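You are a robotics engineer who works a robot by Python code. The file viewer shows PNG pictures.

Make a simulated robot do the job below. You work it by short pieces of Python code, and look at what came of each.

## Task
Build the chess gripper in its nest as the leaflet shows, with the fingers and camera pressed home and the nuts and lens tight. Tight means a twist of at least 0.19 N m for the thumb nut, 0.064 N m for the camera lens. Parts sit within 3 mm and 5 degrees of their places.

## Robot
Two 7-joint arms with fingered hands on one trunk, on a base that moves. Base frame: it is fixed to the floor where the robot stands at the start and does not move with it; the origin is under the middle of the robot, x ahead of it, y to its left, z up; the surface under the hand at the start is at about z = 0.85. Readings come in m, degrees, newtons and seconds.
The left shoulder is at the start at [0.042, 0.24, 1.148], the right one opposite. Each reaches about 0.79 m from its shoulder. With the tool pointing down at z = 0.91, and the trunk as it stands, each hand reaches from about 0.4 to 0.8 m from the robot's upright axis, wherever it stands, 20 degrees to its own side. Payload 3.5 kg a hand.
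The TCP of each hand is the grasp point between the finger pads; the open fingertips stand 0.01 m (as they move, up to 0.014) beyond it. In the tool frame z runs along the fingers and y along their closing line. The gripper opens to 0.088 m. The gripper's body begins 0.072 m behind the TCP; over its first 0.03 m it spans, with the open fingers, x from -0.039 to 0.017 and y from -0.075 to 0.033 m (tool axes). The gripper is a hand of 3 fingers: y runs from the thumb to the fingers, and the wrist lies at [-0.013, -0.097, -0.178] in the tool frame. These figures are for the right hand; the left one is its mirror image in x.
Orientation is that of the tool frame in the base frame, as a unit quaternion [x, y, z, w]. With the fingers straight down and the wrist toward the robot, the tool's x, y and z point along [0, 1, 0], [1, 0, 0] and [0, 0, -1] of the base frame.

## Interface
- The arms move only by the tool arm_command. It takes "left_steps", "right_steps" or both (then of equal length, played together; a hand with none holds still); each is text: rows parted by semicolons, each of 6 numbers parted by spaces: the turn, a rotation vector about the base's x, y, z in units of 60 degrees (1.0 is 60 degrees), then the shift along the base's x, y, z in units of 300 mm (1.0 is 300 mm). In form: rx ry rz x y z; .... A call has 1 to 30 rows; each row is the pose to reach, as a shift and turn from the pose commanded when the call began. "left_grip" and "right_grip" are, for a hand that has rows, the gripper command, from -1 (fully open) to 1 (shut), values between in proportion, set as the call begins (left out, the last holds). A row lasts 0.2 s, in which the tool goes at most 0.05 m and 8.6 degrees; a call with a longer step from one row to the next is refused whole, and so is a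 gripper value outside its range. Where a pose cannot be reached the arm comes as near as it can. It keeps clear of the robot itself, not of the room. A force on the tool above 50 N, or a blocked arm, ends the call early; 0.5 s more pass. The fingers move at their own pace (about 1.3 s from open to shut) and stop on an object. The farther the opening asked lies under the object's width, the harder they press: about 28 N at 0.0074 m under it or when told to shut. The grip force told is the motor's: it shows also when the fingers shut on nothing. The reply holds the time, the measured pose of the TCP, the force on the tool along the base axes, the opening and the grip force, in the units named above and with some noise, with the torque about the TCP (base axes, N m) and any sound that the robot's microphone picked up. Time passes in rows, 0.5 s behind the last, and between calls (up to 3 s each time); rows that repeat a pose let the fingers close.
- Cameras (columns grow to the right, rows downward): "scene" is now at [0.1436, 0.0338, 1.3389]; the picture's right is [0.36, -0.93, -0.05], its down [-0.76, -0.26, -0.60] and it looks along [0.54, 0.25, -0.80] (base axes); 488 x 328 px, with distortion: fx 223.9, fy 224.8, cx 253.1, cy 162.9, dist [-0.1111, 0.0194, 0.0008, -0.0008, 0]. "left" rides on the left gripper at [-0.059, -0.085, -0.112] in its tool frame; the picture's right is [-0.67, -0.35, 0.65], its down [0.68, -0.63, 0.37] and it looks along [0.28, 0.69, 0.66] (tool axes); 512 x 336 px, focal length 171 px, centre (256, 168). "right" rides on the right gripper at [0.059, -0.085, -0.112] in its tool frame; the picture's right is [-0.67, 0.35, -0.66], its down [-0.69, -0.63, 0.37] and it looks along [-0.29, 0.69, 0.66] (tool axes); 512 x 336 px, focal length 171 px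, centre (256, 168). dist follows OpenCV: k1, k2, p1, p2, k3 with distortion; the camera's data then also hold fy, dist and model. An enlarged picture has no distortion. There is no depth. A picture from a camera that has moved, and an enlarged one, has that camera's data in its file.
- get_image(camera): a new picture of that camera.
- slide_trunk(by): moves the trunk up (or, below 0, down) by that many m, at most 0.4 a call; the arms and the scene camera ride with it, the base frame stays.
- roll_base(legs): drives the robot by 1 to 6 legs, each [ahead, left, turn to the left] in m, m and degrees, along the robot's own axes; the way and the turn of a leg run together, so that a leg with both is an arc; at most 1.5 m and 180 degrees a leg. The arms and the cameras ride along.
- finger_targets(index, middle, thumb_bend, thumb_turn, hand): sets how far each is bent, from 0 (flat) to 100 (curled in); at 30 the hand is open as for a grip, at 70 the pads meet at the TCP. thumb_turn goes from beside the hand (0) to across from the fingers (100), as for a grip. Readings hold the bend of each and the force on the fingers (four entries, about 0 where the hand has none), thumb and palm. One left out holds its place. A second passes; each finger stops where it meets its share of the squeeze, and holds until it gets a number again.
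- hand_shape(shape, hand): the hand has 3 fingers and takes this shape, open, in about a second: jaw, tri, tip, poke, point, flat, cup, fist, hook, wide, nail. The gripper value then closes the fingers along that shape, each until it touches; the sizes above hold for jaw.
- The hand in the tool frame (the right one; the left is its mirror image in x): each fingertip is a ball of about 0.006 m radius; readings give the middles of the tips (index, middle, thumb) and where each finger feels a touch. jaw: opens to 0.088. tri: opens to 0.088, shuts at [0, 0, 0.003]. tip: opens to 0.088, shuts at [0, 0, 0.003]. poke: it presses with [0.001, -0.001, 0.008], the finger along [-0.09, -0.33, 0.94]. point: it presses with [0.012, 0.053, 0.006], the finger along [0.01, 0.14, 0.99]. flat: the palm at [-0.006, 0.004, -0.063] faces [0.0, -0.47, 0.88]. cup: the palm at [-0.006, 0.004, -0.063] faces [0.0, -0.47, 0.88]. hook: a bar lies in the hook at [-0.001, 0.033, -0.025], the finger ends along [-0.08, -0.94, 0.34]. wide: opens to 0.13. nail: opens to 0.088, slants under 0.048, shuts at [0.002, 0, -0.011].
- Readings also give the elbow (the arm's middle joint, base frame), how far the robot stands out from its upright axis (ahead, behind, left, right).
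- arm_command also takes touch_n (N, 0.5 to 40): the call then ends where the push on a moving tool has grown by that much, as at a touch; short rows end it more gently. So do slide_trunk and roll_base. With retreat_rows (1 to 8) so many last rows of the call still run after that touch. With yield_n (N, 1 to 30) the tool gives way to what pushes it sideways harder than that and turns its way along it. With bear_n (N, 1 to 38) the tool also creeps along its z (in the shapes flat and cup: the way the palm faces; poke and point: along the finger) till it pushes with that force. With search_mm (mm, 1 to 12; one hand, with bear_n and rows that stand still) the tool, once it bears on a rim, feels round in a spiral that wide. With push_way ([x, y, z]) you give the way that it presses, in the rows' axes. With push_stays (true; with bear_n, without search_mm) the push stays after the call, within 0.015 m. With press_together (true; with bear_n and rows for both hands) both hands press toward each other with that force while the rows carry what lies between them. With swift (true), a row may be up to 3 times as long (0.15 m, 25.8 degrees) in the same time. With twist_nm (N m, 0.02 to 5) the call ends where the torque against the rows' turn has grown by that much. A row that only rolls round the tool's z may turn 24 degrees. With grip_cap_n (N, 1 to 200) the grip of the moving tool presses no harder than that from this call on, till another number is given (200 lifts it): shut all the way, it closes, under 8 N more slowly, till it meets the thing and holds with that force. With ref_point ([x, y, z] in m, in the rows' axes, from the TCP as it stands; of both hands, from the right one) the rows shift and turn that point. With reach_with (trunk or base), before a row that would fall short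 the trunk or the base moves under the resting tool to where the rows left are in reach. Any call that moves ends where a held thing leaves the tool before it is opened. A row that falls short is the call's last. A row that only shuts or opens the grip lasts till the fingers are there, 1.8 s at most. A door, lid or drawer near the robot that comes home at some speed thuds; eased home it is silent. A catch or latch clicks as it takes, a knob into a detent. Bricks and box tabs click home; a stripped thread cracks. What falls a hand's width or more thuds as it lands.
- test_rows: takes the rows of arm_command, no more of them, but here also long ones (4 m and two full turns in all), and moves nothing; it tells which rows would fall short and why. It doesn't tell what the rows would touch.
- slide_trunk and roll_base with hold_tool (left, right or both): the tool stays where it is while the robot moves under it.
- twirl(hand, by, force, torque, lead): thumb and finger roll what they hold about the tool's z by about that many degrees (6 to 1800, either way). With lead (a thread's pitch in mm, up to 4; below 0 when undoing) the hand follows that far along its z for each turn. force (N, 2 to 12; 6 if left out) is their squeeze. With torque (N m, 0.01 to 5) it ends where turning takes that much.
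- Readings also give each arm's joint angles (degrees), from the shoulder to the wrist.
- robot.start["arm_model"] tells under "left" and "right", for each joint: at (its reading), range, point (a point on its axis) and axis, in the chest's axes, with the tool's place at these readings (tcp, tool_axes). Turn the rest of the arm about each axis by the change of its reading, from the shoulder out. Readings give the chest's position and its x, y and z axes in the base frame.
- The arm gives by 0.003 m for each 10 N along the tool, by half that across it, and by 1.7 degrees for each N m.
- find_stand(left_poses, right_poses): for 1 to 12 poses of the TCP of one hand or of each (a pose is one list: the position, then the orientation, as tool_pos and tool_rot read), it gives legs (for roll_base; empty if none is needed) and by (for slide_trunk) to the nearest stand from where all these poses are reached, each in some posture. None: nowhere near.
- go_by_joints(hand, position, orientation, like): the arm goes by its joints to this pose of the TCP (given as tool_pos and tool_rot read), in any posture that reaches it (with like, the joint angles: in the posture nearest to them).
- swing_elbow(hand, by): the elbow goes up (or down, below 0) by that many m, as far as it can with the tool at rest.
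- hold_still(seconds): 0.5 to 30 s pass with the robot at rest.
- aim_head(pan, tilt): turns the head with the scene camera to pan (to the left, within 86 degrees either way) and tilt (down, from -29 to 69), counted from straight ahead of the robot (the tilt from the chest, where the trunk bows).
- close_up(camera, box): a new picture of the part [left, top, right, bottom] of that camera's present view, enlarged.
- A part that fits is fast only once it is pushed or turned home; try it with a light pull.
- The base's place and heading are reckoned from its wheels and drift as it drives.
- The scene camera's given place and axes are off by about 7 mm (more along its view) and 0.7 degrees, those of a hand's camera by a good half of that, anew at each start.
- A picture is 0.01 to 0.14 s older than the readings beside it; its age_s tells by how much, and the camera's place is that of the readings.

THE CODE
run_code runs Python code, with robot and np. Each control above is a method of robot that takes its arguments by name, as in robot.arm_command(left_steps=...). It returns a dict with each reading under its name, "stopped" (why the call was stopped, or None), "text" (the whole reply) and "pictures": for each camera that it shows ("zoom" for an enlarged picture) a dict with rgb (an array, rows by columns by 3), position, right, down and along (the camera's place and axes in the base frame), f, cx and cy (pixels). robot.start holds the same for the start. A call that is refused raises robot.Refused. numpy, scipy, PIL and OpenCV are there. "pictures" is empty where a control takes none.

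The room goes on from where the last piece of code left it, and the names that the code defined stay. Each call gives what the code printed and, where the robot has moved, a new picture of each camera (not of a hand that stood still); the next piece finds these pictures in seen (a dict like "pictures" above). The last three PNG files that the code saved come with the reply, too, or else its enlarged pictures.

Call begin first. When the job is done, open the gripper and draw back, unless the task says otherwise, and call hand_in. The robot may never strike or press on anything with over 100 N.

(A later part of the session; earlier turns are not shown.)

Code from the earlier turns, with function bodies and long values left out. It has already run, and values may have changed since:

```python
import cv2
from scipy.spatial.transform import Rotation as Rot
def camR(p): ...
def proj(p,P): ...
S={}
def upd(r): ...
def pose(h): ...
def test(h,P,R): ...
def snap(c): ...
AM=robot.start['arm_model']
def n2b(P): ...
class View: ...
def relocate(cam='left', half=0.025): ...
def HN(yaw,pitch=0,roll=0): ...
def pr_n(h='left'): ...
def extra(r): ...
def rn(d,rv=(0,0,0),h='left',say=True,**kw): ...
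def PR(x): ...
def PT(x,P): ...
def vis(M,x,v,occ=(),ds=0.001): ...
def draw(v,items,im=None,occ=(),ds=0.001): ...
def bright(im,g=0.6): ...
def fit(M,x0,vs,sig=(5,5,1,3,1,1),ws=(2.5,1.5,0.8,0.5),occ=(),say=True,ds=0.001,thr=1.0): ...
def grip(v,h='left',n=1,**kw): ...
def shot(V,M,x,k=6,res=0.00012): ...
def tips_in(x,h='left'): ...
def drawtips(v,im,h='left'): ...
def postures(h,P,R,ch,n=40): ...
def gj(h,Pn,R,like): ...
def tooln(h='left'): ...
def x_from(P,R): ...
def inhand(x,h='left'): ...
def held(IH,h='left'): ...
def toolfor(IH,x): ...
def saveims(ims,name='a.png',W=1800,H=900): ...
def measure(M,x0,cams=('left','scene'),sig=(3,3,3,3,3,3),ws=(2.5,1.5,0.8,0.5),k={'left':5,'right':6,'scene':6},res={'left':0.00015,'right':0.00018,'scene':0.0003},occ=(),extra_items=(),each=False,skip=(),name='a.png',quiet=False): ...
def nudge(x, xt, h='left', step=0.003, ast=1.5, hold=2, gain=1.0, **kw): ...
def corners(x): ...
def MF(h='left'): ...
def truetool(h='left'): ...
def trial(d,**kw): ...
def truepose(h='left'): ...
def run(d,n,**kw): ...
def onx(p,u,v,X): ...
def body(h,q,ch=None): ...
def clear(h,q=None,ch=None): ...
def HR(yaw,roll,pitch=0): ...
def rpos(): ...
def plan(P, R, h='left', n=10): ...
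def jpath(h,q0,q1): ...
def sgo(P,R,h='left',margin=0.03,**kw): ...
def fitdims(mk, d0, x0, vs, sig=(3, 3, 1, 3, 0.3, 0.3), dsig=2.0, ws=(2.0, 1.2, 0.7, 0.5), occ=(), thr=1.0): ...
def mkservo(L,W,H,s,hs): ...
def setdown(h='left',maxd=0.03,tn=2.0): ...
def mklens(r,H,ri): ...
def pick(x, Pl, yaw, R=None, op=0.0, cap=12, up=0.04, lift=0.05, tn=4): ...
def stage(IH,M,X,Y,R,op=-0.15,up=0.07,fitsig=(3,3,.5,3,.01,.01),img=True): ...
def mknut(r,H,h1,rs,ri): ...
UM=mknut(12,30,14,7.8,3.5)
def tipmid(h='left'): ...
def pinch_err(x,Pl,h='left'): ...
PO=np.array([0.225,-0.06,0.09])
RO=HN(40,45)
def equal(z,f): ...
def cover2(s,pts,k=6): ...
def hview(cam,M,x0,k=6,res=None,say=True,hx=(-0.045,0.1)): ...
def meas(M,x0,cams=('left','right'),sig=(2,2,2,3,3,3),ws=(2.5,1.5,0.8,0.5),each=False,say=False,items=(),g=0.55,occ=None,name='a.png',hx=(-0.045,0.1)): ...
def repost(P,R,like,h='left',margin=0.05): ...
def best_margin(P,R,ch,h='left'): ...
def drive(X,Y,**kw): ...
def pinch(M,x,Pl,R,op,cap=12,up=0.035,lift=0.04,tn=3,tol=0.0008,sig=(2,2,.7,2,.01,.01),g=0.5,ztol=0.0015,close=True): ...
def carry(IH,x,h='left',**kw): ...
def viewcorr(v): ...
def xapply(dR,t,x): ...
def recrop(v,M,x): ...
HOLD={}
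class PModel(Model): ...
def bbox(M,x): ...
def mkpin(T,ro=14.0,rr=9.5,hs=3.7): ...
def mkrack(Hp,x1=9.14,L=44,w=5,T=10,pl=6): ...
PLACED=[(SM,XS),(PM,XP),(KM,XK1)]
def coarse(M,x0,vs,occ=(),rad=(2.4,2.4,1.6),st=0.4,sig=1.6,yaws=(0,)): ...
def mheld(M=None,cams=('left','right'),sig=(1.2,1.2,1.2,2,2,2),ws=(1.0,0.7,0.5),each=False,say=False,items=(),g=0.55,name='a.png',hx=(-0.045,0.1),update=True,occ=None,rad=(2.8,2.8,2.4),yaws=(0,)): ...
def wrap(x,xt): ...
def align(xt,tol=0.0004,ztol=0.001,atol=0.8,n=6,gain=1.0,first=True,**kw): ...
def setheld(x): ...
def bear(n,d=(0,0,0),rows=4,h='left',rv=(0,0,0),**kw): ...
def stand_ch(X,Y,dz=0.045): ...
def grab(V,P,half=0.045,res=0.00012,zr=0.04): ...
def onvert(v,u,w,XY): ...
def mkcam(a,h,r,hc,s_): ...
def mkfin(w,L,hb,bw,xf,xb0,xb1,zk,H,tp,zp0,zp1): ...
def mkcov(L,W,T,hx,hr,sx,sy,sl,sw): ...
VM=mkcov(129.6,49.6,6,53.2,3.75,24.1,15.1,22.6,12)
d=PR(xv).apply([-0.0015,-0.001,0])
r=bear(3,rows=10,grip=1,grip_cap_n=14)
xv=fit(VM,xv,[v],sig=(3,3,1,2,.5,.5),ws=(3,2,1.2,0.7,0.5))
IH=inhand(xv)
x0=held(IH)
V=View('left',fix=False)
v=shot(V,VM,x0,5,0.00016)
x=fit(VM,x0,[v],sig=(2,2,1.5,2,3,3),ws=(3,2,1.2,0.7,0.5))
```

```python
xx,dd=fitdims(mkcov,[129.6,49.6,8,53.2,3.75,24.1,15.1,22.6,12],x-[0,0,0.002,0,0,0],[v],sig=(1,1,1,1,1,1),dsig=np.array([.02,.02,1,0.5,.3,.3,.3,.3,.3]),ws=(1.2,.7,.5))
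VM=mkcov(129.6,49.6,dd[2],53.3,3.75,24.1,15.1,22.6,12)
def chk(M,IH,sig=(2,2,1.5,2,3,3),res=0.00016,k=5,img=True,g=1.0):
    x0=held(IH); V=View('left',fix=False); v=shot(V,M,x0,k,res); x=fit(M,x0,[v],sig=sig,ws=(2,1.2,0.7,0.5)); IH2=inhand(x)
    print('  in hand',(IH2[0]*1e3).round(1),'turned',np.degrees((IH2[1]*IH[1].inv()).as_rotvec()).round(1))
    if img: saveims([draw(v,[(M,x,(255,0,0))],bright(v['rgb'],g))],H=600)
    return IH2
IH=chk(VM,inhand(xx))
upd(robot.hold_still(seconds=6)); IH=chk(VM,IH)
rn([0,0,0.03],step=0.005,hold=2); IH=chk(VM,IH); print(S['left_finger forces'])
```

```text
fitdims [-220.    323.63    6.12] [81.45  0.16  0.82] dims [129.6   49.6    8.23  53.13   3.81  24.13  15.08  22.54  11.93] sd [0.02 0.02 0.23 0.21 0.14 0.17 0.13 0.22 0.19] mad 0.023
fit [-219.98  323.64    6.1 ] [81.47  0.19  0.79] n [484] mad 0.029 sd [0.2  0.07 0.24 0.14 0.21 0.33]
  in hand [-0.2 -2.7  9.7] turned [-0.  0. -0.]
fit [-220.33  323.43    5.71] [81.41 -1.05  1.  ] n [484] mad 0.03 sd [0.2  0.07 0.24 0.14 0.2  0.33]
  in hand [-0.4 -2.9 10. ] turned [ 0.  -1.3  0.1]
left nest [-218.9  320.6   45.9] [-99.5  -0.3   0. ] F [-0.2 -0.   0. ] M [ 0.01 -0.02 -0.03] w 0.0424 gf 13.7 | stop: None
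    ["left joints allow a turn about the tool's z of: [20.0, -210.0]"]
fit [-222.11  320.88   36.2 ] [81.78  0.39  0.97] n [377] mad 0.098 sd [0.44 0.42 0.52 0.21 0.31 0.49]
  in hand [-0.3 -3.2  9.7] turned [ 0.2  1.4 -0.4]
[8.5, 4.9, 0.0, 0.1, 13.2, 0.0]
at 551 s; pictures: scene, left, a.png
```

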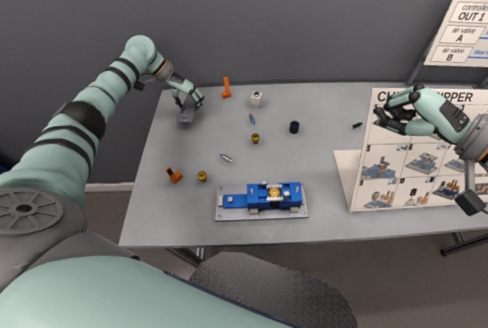

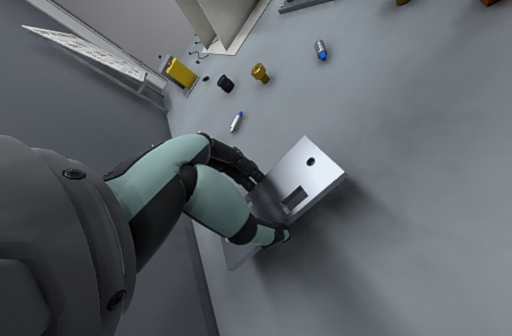

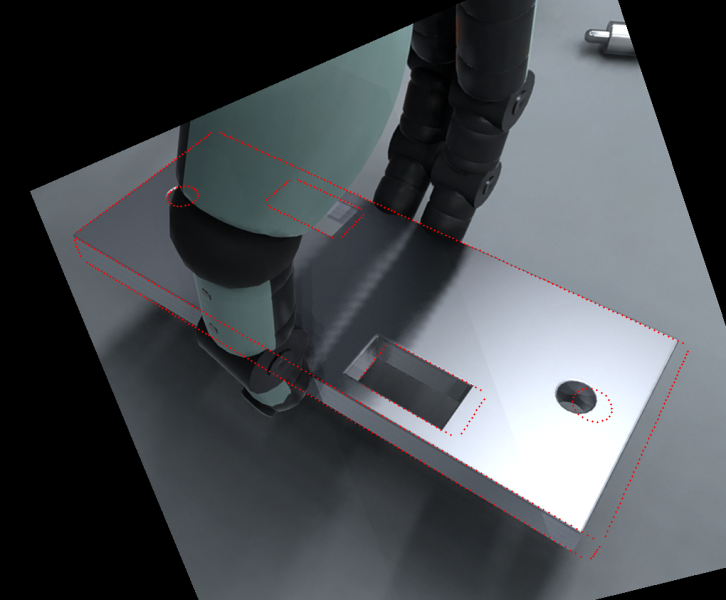

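```python
def score(M,x,v,occ=()):
    if 'g' not in v: fit(M,x,[v],ws=(1,),say=False)
    P,T=vis(M,x,v,occ,0.0015); u=proj(v,PT(x,P)); t=proj(v,PT(x,P+T*1e-4))-u; t/=np.linalg.norm(t,axis=1)[:,None]+1e-12; n=np.c_[-t[:,1],t[:,0]]
    U=u[None].astype(np.float32); gx=cv2.remap(v['g'][0],U[...,0],U[...,1],cv2.INTER_LINEAR)[0]; gy=cv2.remap(v['g'][1],U[...,0],U[...,1],cv2.INTER_LINEAR)[0]
    a=np.linalg.norm(gx*n[:,0,None]+gy*n[:,1,None],axis=1); b=np.linalg.norm(gx*t[:,0,None]+gy*t[:,1,None],axis=1)
    return np.tanh(np.maximum(a-1.5*b,0)/4).mean()
def swingIH(IH,a):
    Ry_=Rot.from_euler('y',a,degrees=True); c=np.array([0,0,0.003]); return c+Ry_.apply(IH[0]-c),Ry_*IH[1]
def chk(M,IH,sig=(2,2,1.5,2,3,3),res=0.00016,k=5,img=True,g=1.0,sw=np.arange(-12,12.1,3),say=True):
    x0=held(IH); V=View('left',fix=False); v=shot(V,M,x0,k,res); best=(-1,None)
    for a in sw:
        x=fit(M,held(swingIH(IH,a)),[v],sig=sig,ws=(2,1.2,0.7,0.5),say=False); s_=score(M,x,v)-0.001*abs(a)
        if s_>best[0]: best=(s_,x)
    x=best[1]; IH2=inhand(x)
    if say: print('  x',(x[:3]*1e3).round(1),x[3:].round(1),'score %.2f'%best[0],'in hand',(IH2[0]*1e3).round(1),'turned',np.degrees((IH2[1]*IH[1].inv()).as_rotvec()).round(1))
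    if img: saveims([draw(v,[(M,x,(255,0,0))],bright(v['rgb'],g))],H=600)
    return IH2
IH=chk(VM,IH); print(S['left_fingertips'],S['left_touch'])
```

```text
x [-222.3  320.7   36.4] [81.8  0.4  1.1] score 0.45 in hand [-0.4 -3.3  9.6] turned [ 0.2 -0.  -0. ]
[[-0.0047, 0.0256, 0.0034], [0.0098, 0.0259, 0.0033], [0.0006, -0.0328, 0.0033]] [[-0.0057, 0.0224, 0.0032], [0.0086, 0.0222, 0.0029], [-0.0005, -0.028, 0.0032]]
at 551 s; pictures: a.png
```

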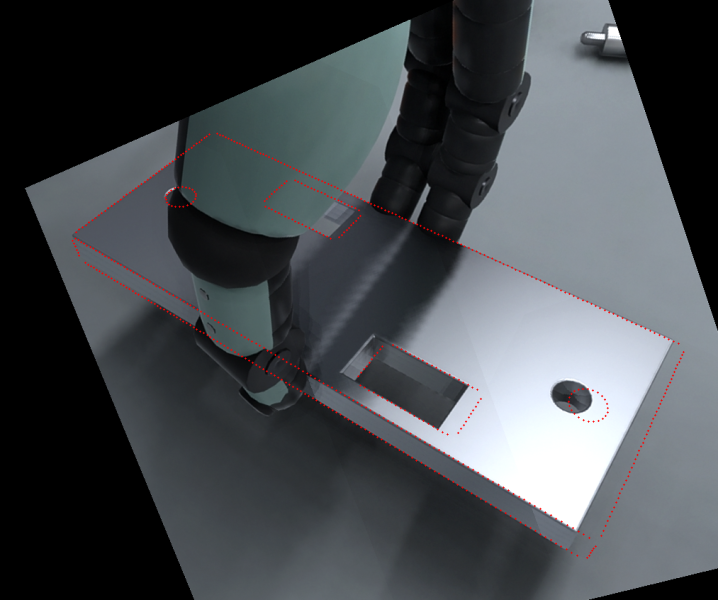

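```python
p0,R0=pose('left')
for i in range(4):
    r=robot.get_image(camera='left'); p=r['pictures']['left']
    print([k for k in r if 'tool' in k or 'time' in k], (R0.inv().apply(np.array(p['position'])-p0)*1e3).round(2), R0.inv().apply(p['along']).round(4))
print(r['text'][:600])
```

```text
[] [ -58.18  -83.91 -111.84] [0.2869 0.6937 0.6608]
[] [ -58.18  -83.91 -111.84] [0.2869 0.6937 0.6608]
[] [ -58.18  -83.91 -111.84] [0.2869 0.6937 0.6608]
[] [ -58.18  -83.91 -111.84] [0.2869 0.6937 0.6608]
taken
at 551 s; pictures: none, as the robot has not moved
```

```python
def chk(M,IH,sig=(2,2,1.5,2,3,3),res=0.00016,k=5,img=True,g=1.0,sw=(-6,-3,0,3,6),say=True,rad=(3.2,3.2,2.4)):
    x0=held(IH); V=View('left',fix=False); v=shot(V,M,x0,k,res); best=(-1,None)
    for a in sw:
        x=coarse(M,held(swingIH(IH,a)),[v],(),rad,st=0.8,sig=3)
        x=fit(M,x,[v],sig=sig,ws=(2,1.2,0.7,0.5),say=False); s_=score(M,x,v)-0.001*abs(a)
        if s_>best[0]: best=(s_,x)
    x=best[1]; IH2=inhand(x)
    if say: print('  x',(x[:3]*1e3).round(1),x[3:].round(1),'score %.2f'%best[0],'in hand',(IH2[0]*1e3).round(1),'turned',np.degrees((IH2[1]*IH[1].inv()).as_rotvec()).round(1))
    if img: saveims([draw(v,[(M,x,(255,0,0))],bright(v['rgb'],g))],H=600)
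    return IH2
IH=chk(VM,IH)
```

```text
x [-221.   323.6   35.1] [80.8 -1.2  1.1] score 0.59 in hand [ 2.6 -2.5 10.8] turned [-0.3 -1.6  1. ]
at 551 s; pictures: a.png
```

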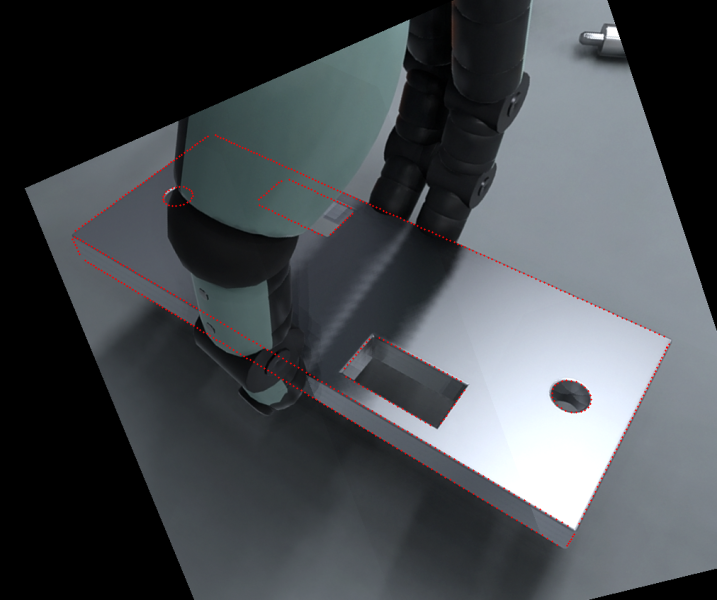

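```python
p=snap('left'); p0,R0=pose('left'); CT=(R0.inv().apply(np.array(p['position'])-p0), R0.inv()*Rot.from_matrix(camR(p)))
CT=(np.array([-0.059,-0.085,-0.112]),CT[1])
def sync():
    # take the tool reading from the camera's own reading, so that both agree
    p=snap('left'); R=Rot.from_matrix(camR(p))*CT[1].inv(); P=np.array(p['position'])-R.apply(CT[0])
    d=P-pose('left')[0]; S['left_tool_pos']=list(P); S['left_tool_rot']=list(R.as_quat()); return (d*1e3).round(1)
sgo([-0.19,0.27,0.13],HN(-75),step=0.012,ast=3)
sgo([-0.10,0.20,0.15],HN(-15),step=0.012,ast=4,hold=2)
print(sync()); IH=chk(VM,IH); print(S['left_finger forces'])
```

```text
Traceback (most recent call last):
  File "code133", line 7, in <module>
    sgo([-0.19,0.27,0.13],HN(-75),step=0.012,ast=3)
    ~~~^^^^^^^^^^^^^^^^^^^^^^^^^^^^^^^^^^^^^^^^^^^^
  File "code61", line 8, in sgo
    r=goto(h,n2b(P),R,quiet=True,**kw); pr_n(h); print('   q',S[h+'_joint angles'],clear(h)); return r
  File "code27", line 4, in goto
    if not t.startswith('every'): raise RuntimeError('not in reach: '+t)
                                  ^^^^^^^^^^^^^^^^^^^^^^^^^^^^^^^^^^^^^^
RuntimeError: not in reach: left hand would fall short: row 6 (row 6: joint 5 at its end (1 is at the shoulder); short by 0.006 m and 3.0 degrees; another posture of the arm reaches the last pose; with reach_with the robot looks for a place from which the rows are in reach)
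left fingertips at the last pose, as now bent (base frame): [[0.424, 0.431, 0.977], [0.434, 0.421, 0.977], [0.465, 0.47, 0.978]]
at 551 s; pictures: scene
```

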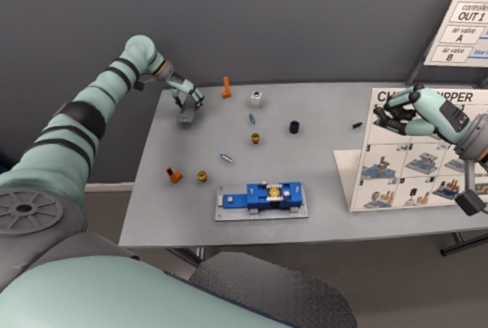

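```python
print(S['left_joint angles'],AM['left']['range'])
for P,y in (([-0.215,0.32,0.09],-75),([-0.20,0.32,0.12],-60),([-0.21,0.31,0.08],-55),([-0.20,0.33,0.13],-75)):
    print(P,y,test('left',n2b(P),HN(y))[:120])
```

```text
[50.4, 54.3, -27.8, 46.4, 131.2, -103.7, -55.4] [[-66.0, 170.0], [-23.0, 147.0], [-147.0, 147.0], [2.0, 144.0], [-164.0, 164.0], [-164.0, 164.0], [-172.0, 172.0]]
[-0.215, 0.32, 0.09] -75 left hand would fall short: row 4, 5, 6 (row 4: the arm is stretched; short by 0.008 m and 9.0 degrees; the last pose is
[-0.2, 0.32, 0.12] -60 left hand would fall short: row 4 (row 4: the arm is stretched; short by 0.013 m and 7.0 degrees; the last pose is in re
[-0.21, 0.31, 0.08] -55 every row is in reach
left fingertips at the last pose, as now bent (base frame): [[0.46, 0.458, 0.927], [0.473, 0.452, 
[-0.2, 0.33, 0.13] -75 left hand would fall short: row 3, 4, 5, 6 (row 3: the arm is stretched; short by 0.004 m and 2.0 degrees; the last pose
at 551 s; pictures: scene
```

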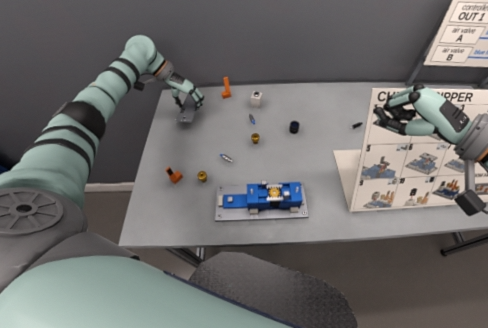

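```python
sgo([-0.21,0.31,0.08],HN(-55),step=0.01,ast=3)
sgo([-0.10,0.21,0.15],HN(-15),step=0.012,ast=4,hold=2)
print(sync()); IH=chk(VM,IH); print(S['left_finger forces'])
```

```text
left nest [-207.8  309.4   78.8] [-54.9  -0.1  -0. ] F [-0.5  0.5 -0.4] M [-0.   -0.01  0.01] w 0.0424 gf 14.3 | stop: None
   q [65.8, 46.5, -31.3, 26.3, 141.8, -138.4, -67.7] {'upper': 0.229, 'fore': 0.036, 'wrist': 0.044, 'hand': 0.107, 'cam': 0.115}
left nest [-100.3  212.4  150.8] [-15.1   0.3  -0.3] F [-0.7  0.3 -2. ] M [ 0.03  0.04 -0.01] w 0.0423 gf 13.7 | stop: None
   q [43.3, 63.5, -24.5, 98.5, 123.7, -91.1, -12.3] {'upper': 0.205, 'fore': 0.191, 'wrist': 0.199, 'hand': 0.183, 'cam': 0.249}
[-2.3 -2.7 -0.2]
  x [-101.8  210.9  139.5] [87.1 -1.3  0.3] score 0.67 in hand [ 1.4 -3.3 11.1] turned [-0.3 -0.1 -0.1]
[8.5, 5.0, 0.0, 0.0, 13.5, 0.0]
at 558 s; pictures: scene, left, a.png
```

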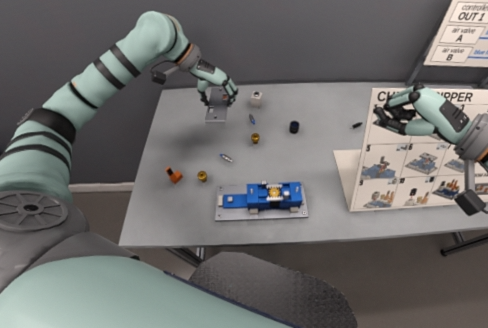

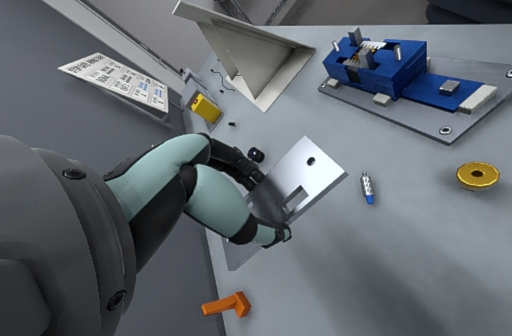

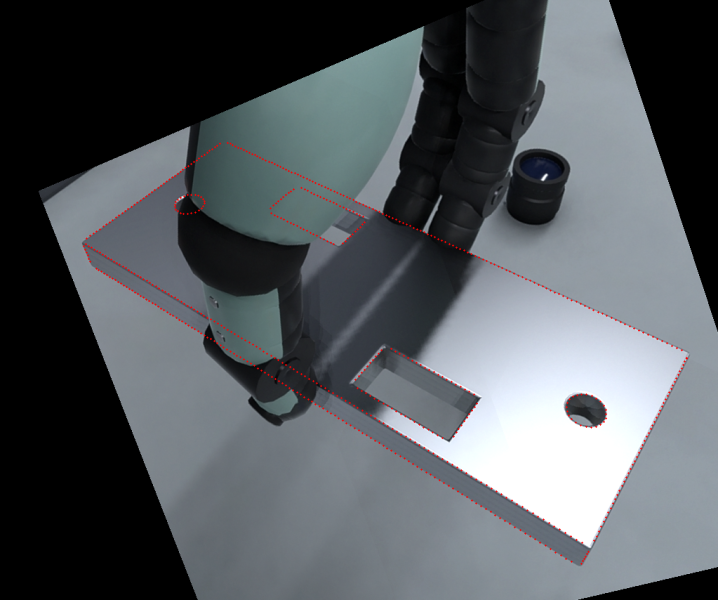

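```python
import types,dis,builtins
used={}
def scan(co,name):
    for ins in dis.get_instructions(co):
        if ins.opname=='LOAD_GLOBAL': used.setdefault(ins.argval,set()).add(name)
    for c_ in co.co_consts:
        if isinstance(c_,types.CodeType): scan(c_,name)
for n_,f_ in list(globals().items()):
    if isinstance(f_,types.FunctionType) and f_.__globals__ is globals(): scan(f_.__code__,n_)
    elif isinstance(f_,type) and n_ in('View','Model','PModel'):
        for k_,m_ in vars(f_).items():
            m_=m_.fget if isinstance(m_,property) else m_
            if isinstance(m_,types.FunctionType): scan(m_.__code__,n_+'.'+k_)
for k_,s_ in sorted(used.items()):
    g_=globals().get(k_)
    if hasattr(builtins,k_) or isinstance(g_,(types.FunctionType,types.ModuleType,type)): continue
    print(k_,type(g_).__name__,sorted(s_)[:6])
```

```text
AM dict ['best_margin', 'fk', 'ik', 'postures']
CAL dict ['View.cv', 'truepose', 'truetool', 'viewcorr']
CT tuple ['sync']
HM Model ['hview', 'meas', 'mheld']
HOLD dict ['align', 'mheld', 'setheld']
LASTV list ['setheld']
NEST dict ['HN', 'NR', 'View.__init__', 'b2n', 'n2b', 'pn']
NM Model ['hview']
OBS list ['obs_screws']
OT cKDTree ['clear', 'jpath']
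PLACED list ['hview', 'meas', 'mheld']
R0 Rotation ['Ry', 'ypr']
RH Rotation ['hl']
S dict ['MF', 'brief', 'chest', 'chinfo', 'clear', 'drive']
SC ndarray ['calib', 'calib2', 'fit_cal', 'obs_screws']
SN ndarray ['View.fix', 'relocate']
TH float64 ['tf']
XH ndarray ['hview', 'meas', 'mheld']
ZN ndarray ['hview']
c ndarray ['hl']
rng Generator ['postures']
robot Robot ['cmd', 'drive', 'gj', 'settle', 'snap', 'test']
used dict ['scan']
at 558 s; pictures: none, as the robot has not moved
```

```python
_RDOWN=Rot.from_matrix(np.array([[0,1,0],[1,0,0],[0,0,-1.]]).T); R0=_RDOWN
def Ry(yaw,pitch=0,roll=0):
    return Rot.from_euler('z',yaw,degrees=True)*Rot.from_euler('y',-pitch,degrees=True)*Rot.from_euler('x',roll,degrees=True)*_RDOWN
pr_n(); pr_n('right')
upd(robot.hold_still(seconds=0.5))
sgo([-0.08,0.19,0.16],HN(-10),step=0.012,ast=4,hold=2)
print(sync()); IH=chk(VM,IH,img=False); print(S['left_finger forces'])
```

```text
left nest [-98.6 209.3 150.6] [-93.3   0.1   0.2] F [-0.7  0.3 -2. ] M [ 0.03  0.04 -0.01] w 0.0423 gf 13.7 | stop: None
right nest [185.6  13.4 290. ] [40.3 45.  -0.1] F [ 0.2  0.1 -0.2] M [ 0.03 -0.01 -0.01] w 0.0805 gf 0.0 | stop: None
left nest [-80.7 189.9 161. ] [-10.1  -0.4  -0. ] F [ 0.7  0.4 -1. ] M [-0.02  0.01  0.02] w 0.0424 gf 13.9 | stop: None
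   q [54.1, 66.8, -43.0, 126.3, 83.5, -110.2, 110.6] {'upper': 0.24, 'fore': 0.24, 'wrist': 0.233, 'hand': 0.193, 'cam': 0.233}
[-1.8 -1.8 -0.2]
  x [-81.9 184.4 149.7] [170.   -0.4  -0.2] score 0.68 in hand [ 1.6 -3.4 11.2] turned [-0.3  1.1  0.2]
[8.8, 5.1, 0.0, 0.1, 13.9, 0.0]
at 564 s; pictures: scene, left, 2713_zoom.png, 2714_zoom.png, 2715_zoom.png
```

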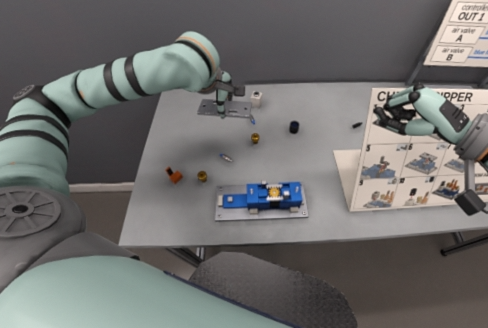

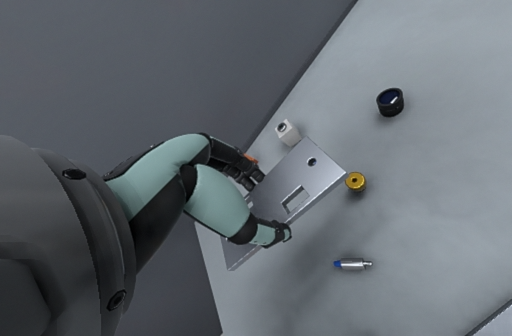

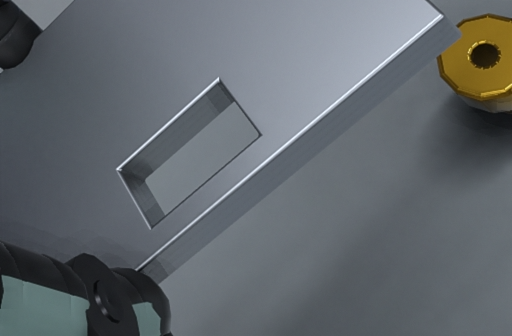

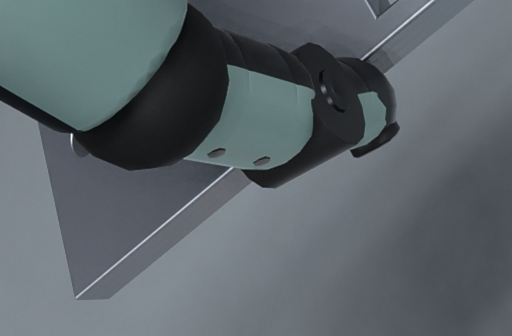

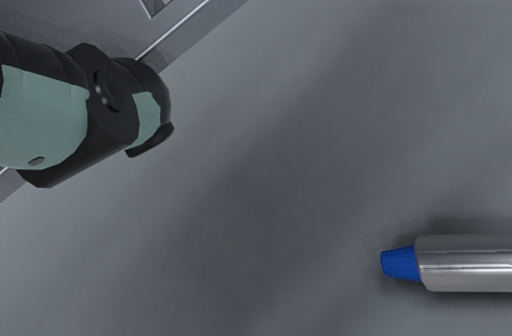

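```python
def toB():
    drive(-0.035,-0.43); drive(0.06,-0.52)
    sgo([0.24,-0.09,0.15],RO,h='right',step=0.03)
    relocate('scene',half=0.02)
    sgo(PO,RO,h='right',step=0.02,margin=0.02)
toB(); pr_n(); print(S['left_finger forces'])
sync(); relocate(half=0.012); IH=chk(VM,IH)
```

```text
robot [-0.035 -0.429] [-0.1512, 0.0478, -0.1] stop: None
robot [ 0.058 -0.519] [-0.2009, -0.0723, 0.1] stop: None
right nest [238.8 -90.3 150.1] [40.4 45.  -0.1] F [ 0.4 -0.5  0.6] M [-0.   -0.01 -0.01] w 0.0805 gf 0.1 | stop: None
   q [88.7, 58.0, -108.6, 115.4, 102.0, 35.5, -35.2] {'upper': 0.303, 'fore': 0.15, 'wrist': 0.147, 'hand': 0.142, 'cam': 0.148}
nest moved [ 0.3 -3.   0. ] 0.09 n 4 scale 0.9967 {'p': array([0.25828351, 0.1703129 , 0.8502    ]), 'a': np.float64(-68.48143264720638)}
right nest [224.  -59.3  88.8] [39.9 45.  -0.1] F [-0.9 -0.1 -0.3] M [ 0.01 -0.02 -0.03] w 0.0805 gf 0.1 | stop: None
   q [82.3, 47.6, -108.5, 102.6, 95.7, 38.4, -32.2] {'upper': 0.271, 'fore': 0.09, 'wrist': 0.087, 'hand': 0.084, 'cam': 0.088}
left nest [ 11.5   2.5 161.4] [-10.1  -0.3   0. ] F [-0.3 -0.3 -0.7] M [ 0.01  0.02 -0.02] w 0.0424 gf 13.7 | stop: None
[8.8, 5.0, 0.0, 0.0, 13.9, 0.1]
nest moved [-0.6 -1.7  0. ] -0.05 n 4 scale 1.0009 {'p': array([0.25652795, 0.17022957, 0.8502    ]), 'a': np.float64(-68.53319074440618)}
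  x [  9.4  -1.3 150.1] [170.6  -0.2  -0.5] score 0.68 in hand [ 1.3 -3.4 11.2] turned [-0.2 -0.  -0.6]
at 571 s; pictures: scene, right, left, a.png
```

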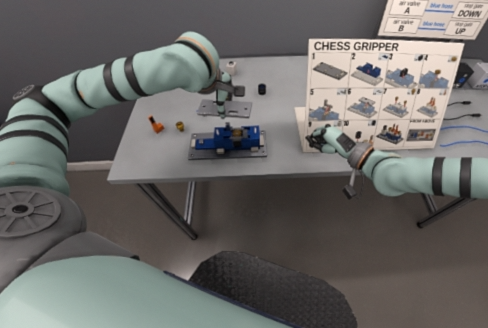

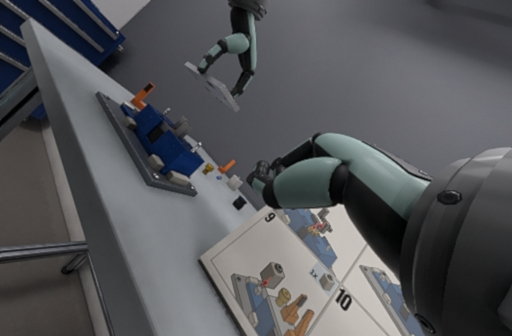

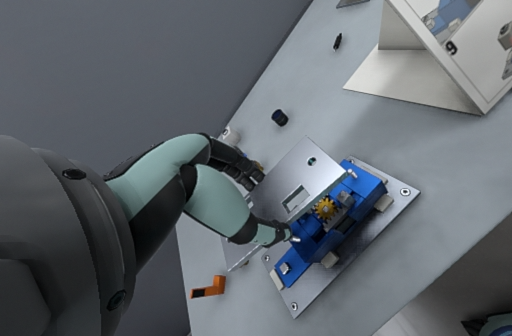

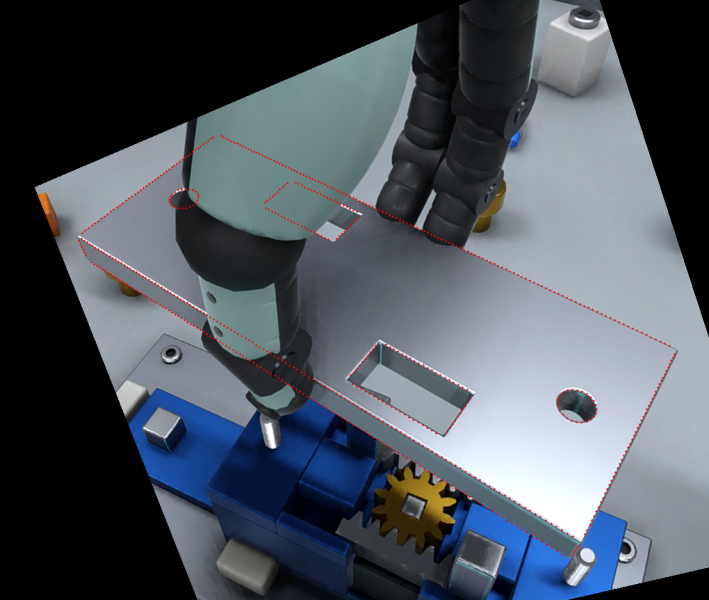

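```python
_mheld0=mheld
def mheld(*a,**k):
    sync(); return _mheld0(*a,**k)
HOLD.update(M=VM,IH=IH)
TV=np.array([0.030,0,0.087,180,0,0])
carry(IH,TV+[0,0,0.02,0,0,0],step=0.01,ast=3); carry(IH,TV+[0,0,0.004,0,0,0],step=0.005,hold=2,touch_n=3)
KV=dict(g=0.8,sig=(1.5,1.5,1.5,1.5,2,2),ws=(1.5,1.0,0.6,0.4),yaws=(-1,0,1))
x=wrap(mheld(each=True,say=True,**KV),TV)
```

```text
left nest [ 31.9   6.1 117.4] [-0.9  0.1  0.3] F [-0.   0.5 -1.2] M [-0.02 -0.05  0.03] w 0.0424 gf 14.4 | stop: None
   q [55.0, 58.8, -50.7, 122.2, 78.2, -117.9, 125.4] {'upper': 0.212, 'fore': 0.212, 'wrist': 0.189, 'hand': 0.15, 'cam': 0.183}
left nest [ 31.5   1.7 102.5] [-0.9 -0.4  0.3] F [-0.3  0.1 -1.4] M [0.01 0.01 0.  ] w 0.0424 gf 14.6 | stop: None
   q [53.2, 58.3, -51.4, 122.1, 75.8, -116.4, 125.0] {'upper': 0.204, 'fore': 0.204, 'wrist': 0.175, 'hand': 0.134, 'cam': 0.18}
  left n 3 housing at [-0.04  0.2  -0.04] [-0.04  0.02 -0.01]
  right n 0 housing at [0.63 2.27 0.79] [-0.15  0.06  0.09]
guess [29.7  -3.2  91.71] [179.85  -0.26  -0.07] coarse [ 0. -0.  0.] 0.0
fit [29.69 -3.23 91.68] [179.73  -0.41  -0.23] n [481] mad 0.039 sd [0.08 0.19 0.24 0.14 0.31 0.24]
fit [30.   -3.57 91.74] [180.13  -0.77  -0.27] n [655] mad 0.05 sd [0.92 0.75 0.04 0.29 0.1  0.05]
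fit [29.7  -3.34 91.74] [179.74  -0.73  -0.27] n [482, 649] mad 0.052 sd [0.07 0.06 0.04 0.08 0.1  0.05]
at 574 s; pictures: scene, left, a.png
```

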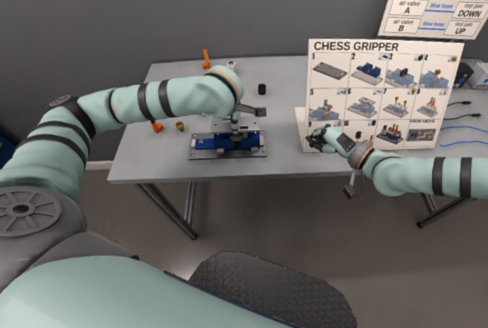

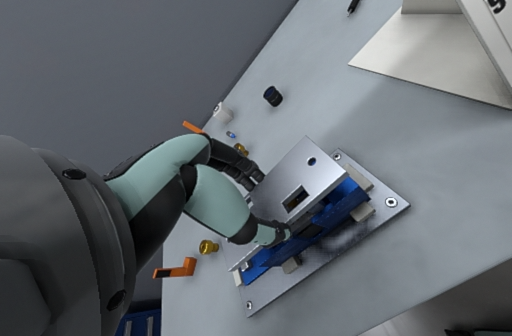

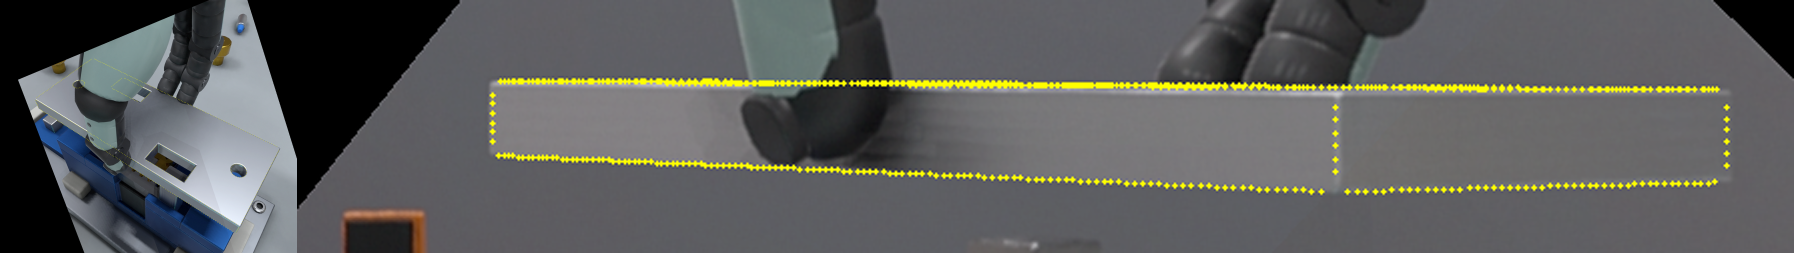

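```python
x=align([0.030,0.0,0.0855,180,0,0],tol=0.0005,ztol=0.0012,atol=0.5,n=5,**KV)
print(x)
```

```text
fit [30.8  -0.96 86.39] [-179.73   -0.18    0.29] n [486, 614] mad 0.054 sd [0.07 0.06 0.04 0.08 0.1  0.05]
fit [29.71  0.53 85.32] [-179.71   -0.17    0.28] n [484, 606] mad 0.052 sd [0.07 0.06 0.04 0.08 0.1  0.05]
fit [29.74  0.45 85.33] [179.96   0.06   0.01] n [483, 611] mad 0.054 sd [0.07 0.06 0.04 0.08 0.1  0.05]
F [ 0.3  0.3 -1.2]
[  0.0297422    0.00045361   0.08532713 179.96112551   0.06325049   0.0104521 ]
at 577 s; pictures: scene, left, a.png
```

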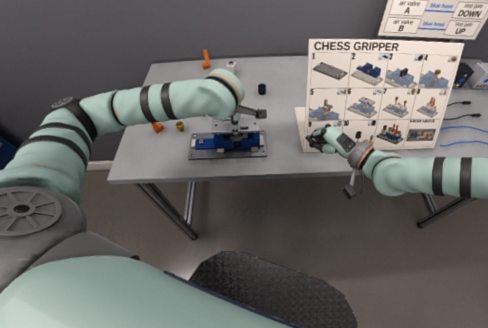

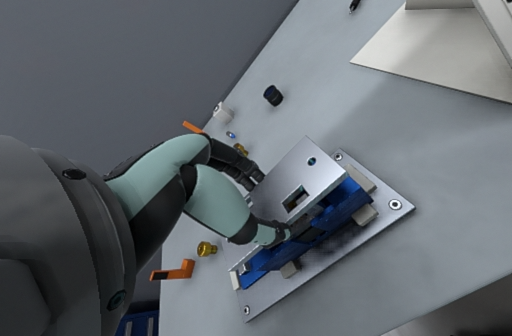

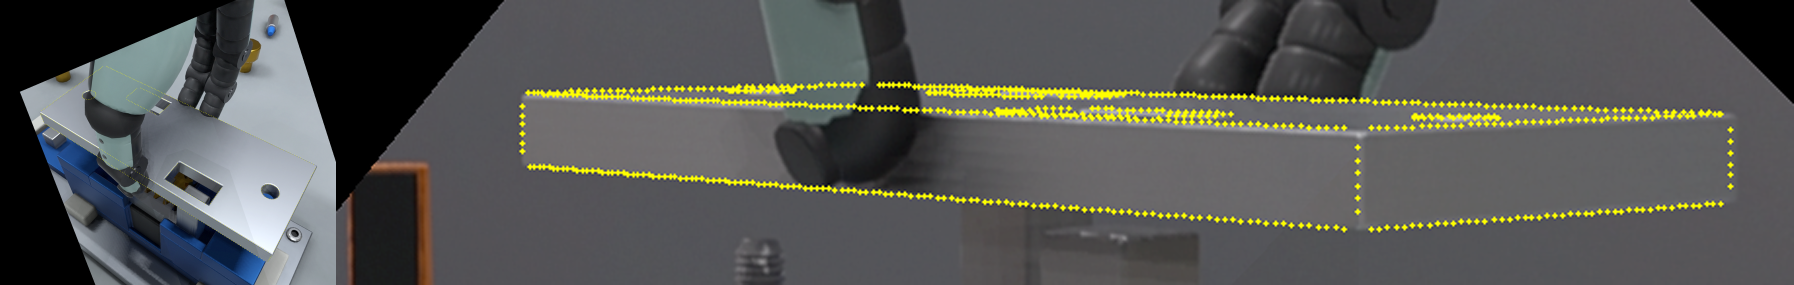

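```python
r=bear(1.5,rows=8,d=(0.0002,-0.0002,0)); pr_n(); extra(r)
x=wrap(mheld(**KV),TV)
```

```text
left nest [31.8  5.8 90.5] [-0.6  0.2  0.5] F [-0.5  0.5 -0.9] M [0.02 0.   0.  ] w 0.0425 gf 13.5 | stop: None
    ["left joints allow a turn about the tool's z of: [190.0, -30.0]"]
fit [29.78 -0.16 81.13] [179.68   0.27  -0.81] n [484, 606] mad 0.056 sd [0.07 0.06 0.04 0.08 0.1  0.05]
at 579 s; pictures: scene, left, a.png
```

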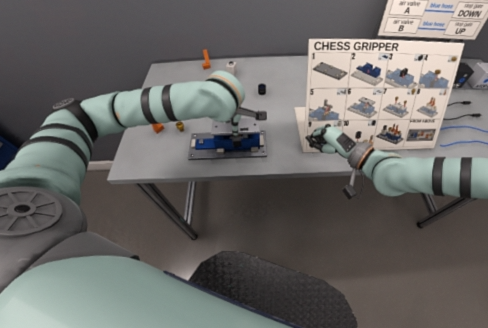

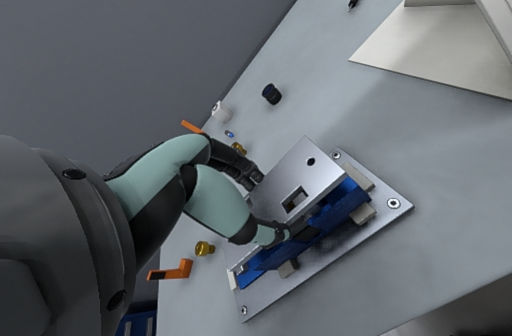

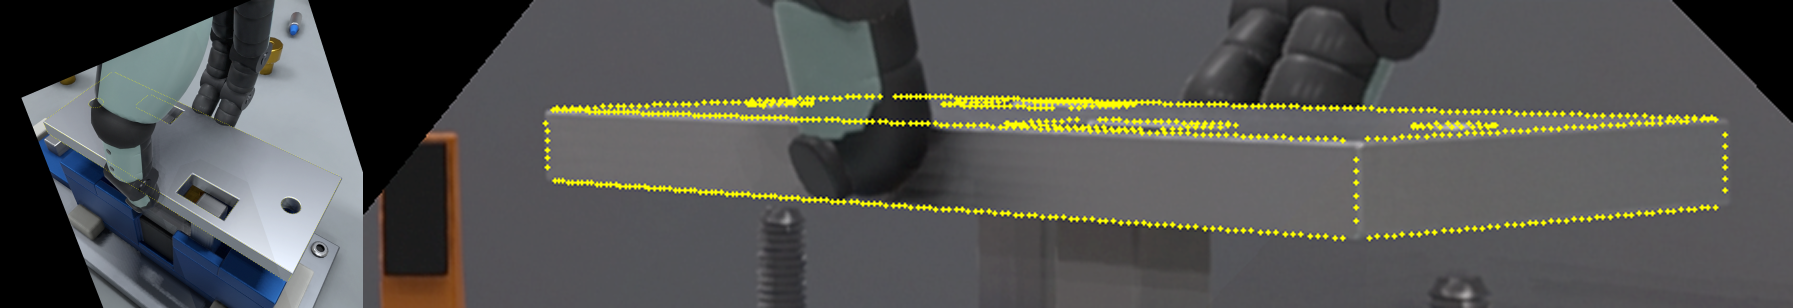

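```python
r=bear(1.5,rows=14,rv=(0,0.4,0.2)); pr_n(); extra(r)
x=wrap(mheld(**KV),TV)
if x[2]<0.0755:
    r=bear(1.5,rows=14); pr_n(); x=wrap(mheld(**KV),TV)
```

```text
left nest [32.9  5.3 84.1] [-0.6  0.2  0.5] F [ 0.2 -0.6 -1.2] M [ 0.01 -0.    0.01] w 0.0425 gf 13.9 | stop: None
    ["left joints allow a turn about the tool's z of: [320.0, -30.0]"]
fit [30.08 -0.17 73.27] [179.72   0.27  -0.87] n [483, 551] mad 0.05 sd [0.07 0.06 0.05 0.08 0.11 0.05]
left nest [32.2  5.9 76.2] [-0.6  0.2  0.5] F [-1.  -0.1 -1.5] M [-0.01  0.02  0.01] w 0.0425 gf 14.0 | stop: None
fit [30.12  0.31 65.63] [179.81   0.36  -0.74] n [461, 488] mad 0.058 sd [0.07 0.07 0.05 0.08 0.12 0.06]
at 585 s; pictures: scene, left, a.png
```

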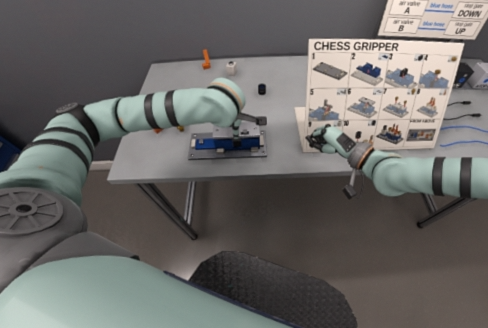

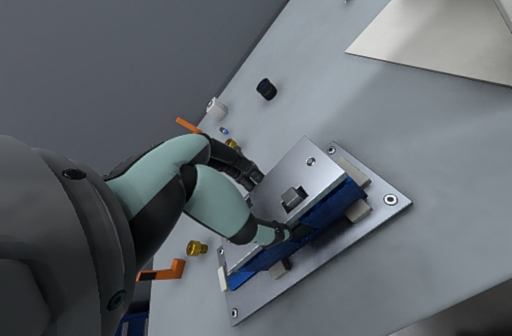

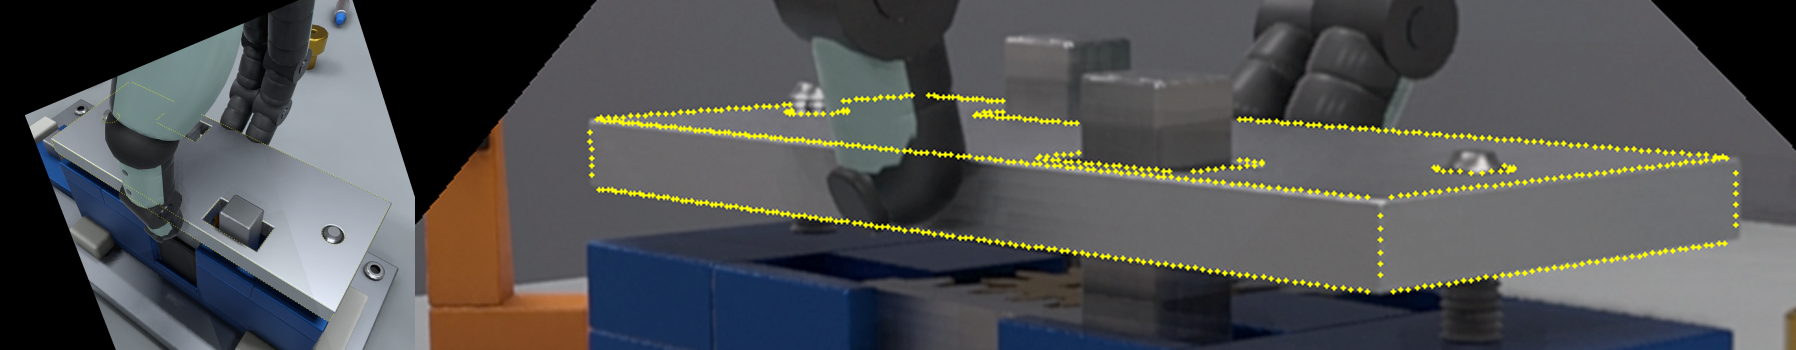

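```python
r=bear(2,rows=20); pr_n(); x=wrap(mheld(**KV),TV); print(MF())
if x[2]<0.0592:
    grip(-0.45,n=3); rn([0,0,0.05],step=0.006,touch_n=4)
    XV=meas(VM,[0.030,0,0.058,180,0,0],g=0.8,sig=(1,1,1,1,1,1),ws=(1.5,1,0.6,0.4))
```

```text
left nest [32.   5.1 68.3] [-0.6  0.2  0.5] F [0.1 0.9 1.3] M [-0.04 -0.02  0.  ] w 0.0427 gf 14.1 | stop: None
fit [29.8   0.03 58.09] [179.78   0.25   0.15] n [412, 424] mad 0.07 sd [0.07 0.08 0.06 0.09 0.13 0.07]
[ 0.   0.1 -0.4]
left nest [32.   5.1 68. ] [-0.6  0.2  0.5] F [ 0.2  0.6 -0.4] M [-0.01  0.01 -0.02] w 0.0631 gf 0.1 | stop: None
    ["left joints allow a turn about the tool's z of: [320.0, -30.0]"]
   bend [42.0, 41.0, 41.0, 99.0] ff [0.0, 0.0, 0.0, 0.1, 0.0, 0.0] tips [[-5.5, 37.2, 3.9], [8.5, 37.3, 3.1], [0.5, -38.4, 1.8]]
left nest [ 32.6   6.  117.5] [-0.7  0.3  1. ] F [-0.  -0.6 -0.3] M [-0.02 -0.    0.  ] w 0.0631 gf 0.0 | stop: None
    ["left joints allow a turn about the tool's z of: [170.0, -30.0]"]
fit [29.87 -0.24 58.24] [180.     0.1    0.31] n [511, 519] mad 0.048 sd [0.08 0.05 0.05 0.07 0.12 0.06]
at 594 s; pictures: scene, left, a.png
```

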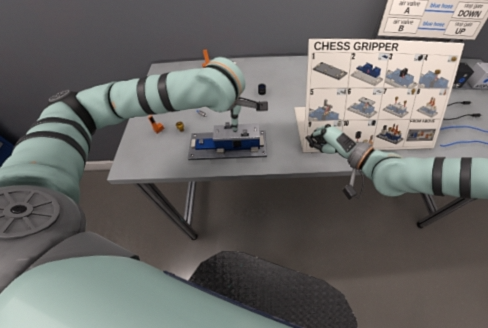

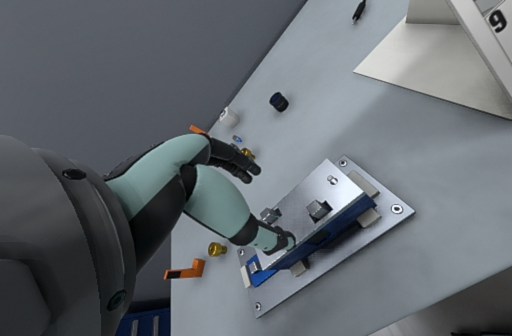

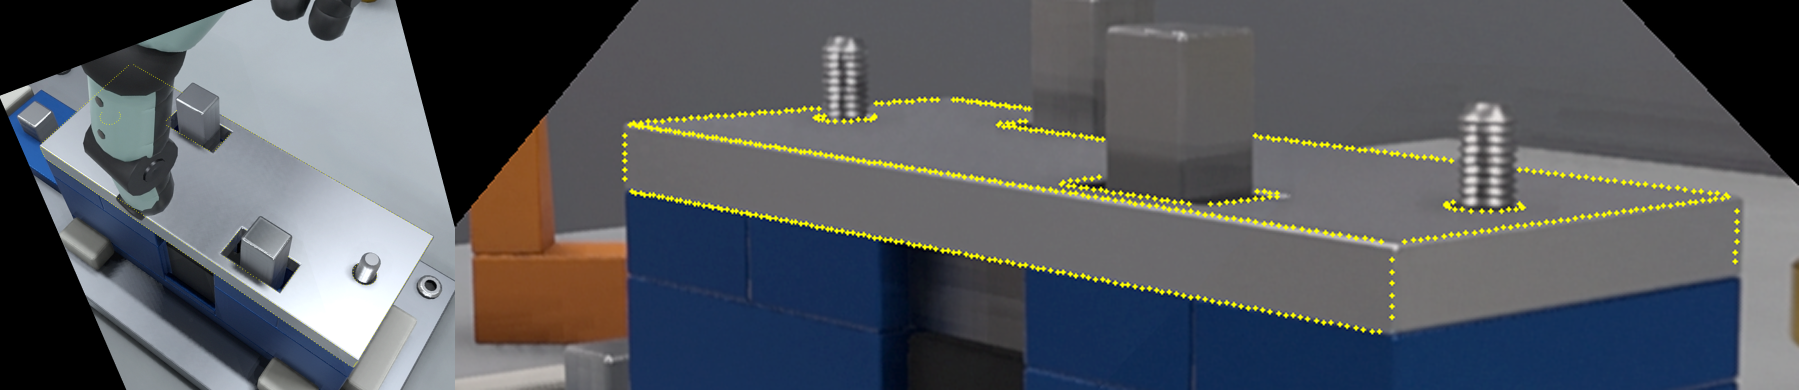

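```python
XV=np.array([0.0299,-0.0002,0.0581,180,0,0]); PLACED.append((VM,XV))
sgo([-0.06,0.02,0.15],HN(0),step=0.03)
upd(robot.hand_shape(shape='tip',hand='left'))
sgo([-0.156,0.074,0.09],HN(0),step=0.02,hold=2,grip=0.1)
sync(); V=View('left'); v=shot(V,UM,np.array([-0.156,0.074,0,0,0,0]),6,0.0001)
xn1=coarse(UM,[-0.156,0.074,0,0,0,0],[v],(),(5,5,0.4),st=0.4,sig=5); xn1=fit(UM,xn1,[v],sig=(2,2,.5,.01,.01,.01))
saveims([draw(v,[(UM,xn1,(255,0,0))],bright(v['rgb'],.7))]); print(UM.cyl)
```

```text
left nest [-59.   20.8 151.1] [ 0.3  0.1 -0.2] F [ 0.2 -0.3  0.7] M [-0.03 -0.01  0.01] w 0.0631 gf 0.1 | stop: None
   q [46.1, 77.9, -39.7, 127.4, 80.7, -103.3, 112.3] {'upper': 0.262, 'fore': 0.262, 'wrist': 0.223, 'hand': 0.183, 'cam': 0.249}
left nest [-159.5   74.    88.7] [ 0.1 -0.1 -0.1] F [-0.8 -0.2 -0.3] M [ 0.01 -0.    0.  ] w 0.0392 gf 0.1 | stop: None
   q [28.8, 85.6, -35.2, 113.3, 67.6, -72.1, 88.2] {'upper': 0.267, 'fore': 0.21, 'wrist': 0.16, 'hand': 0.12, 'cam': 0.186}
left screws [(0, [2.0, 1.2]), (3, [2.0, 1.5])] corr [-1.9 -1.3  0.6] [-0.04 -0.01  0.03] res px 0.04
fit [-155.9    72.67   -0.04] [-0. -0.  0.] n [142] mad 0.166 sd [0.19 0.27 0.47 0.01 0.01 0.01]
[array([0.   , 0.   , 0.014, 0.03 , 0.012]), array([0.    , 0.    , 0.    , 0.014 , 0.0078])]
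at 598 s; pictures: scene, left, a.png
```

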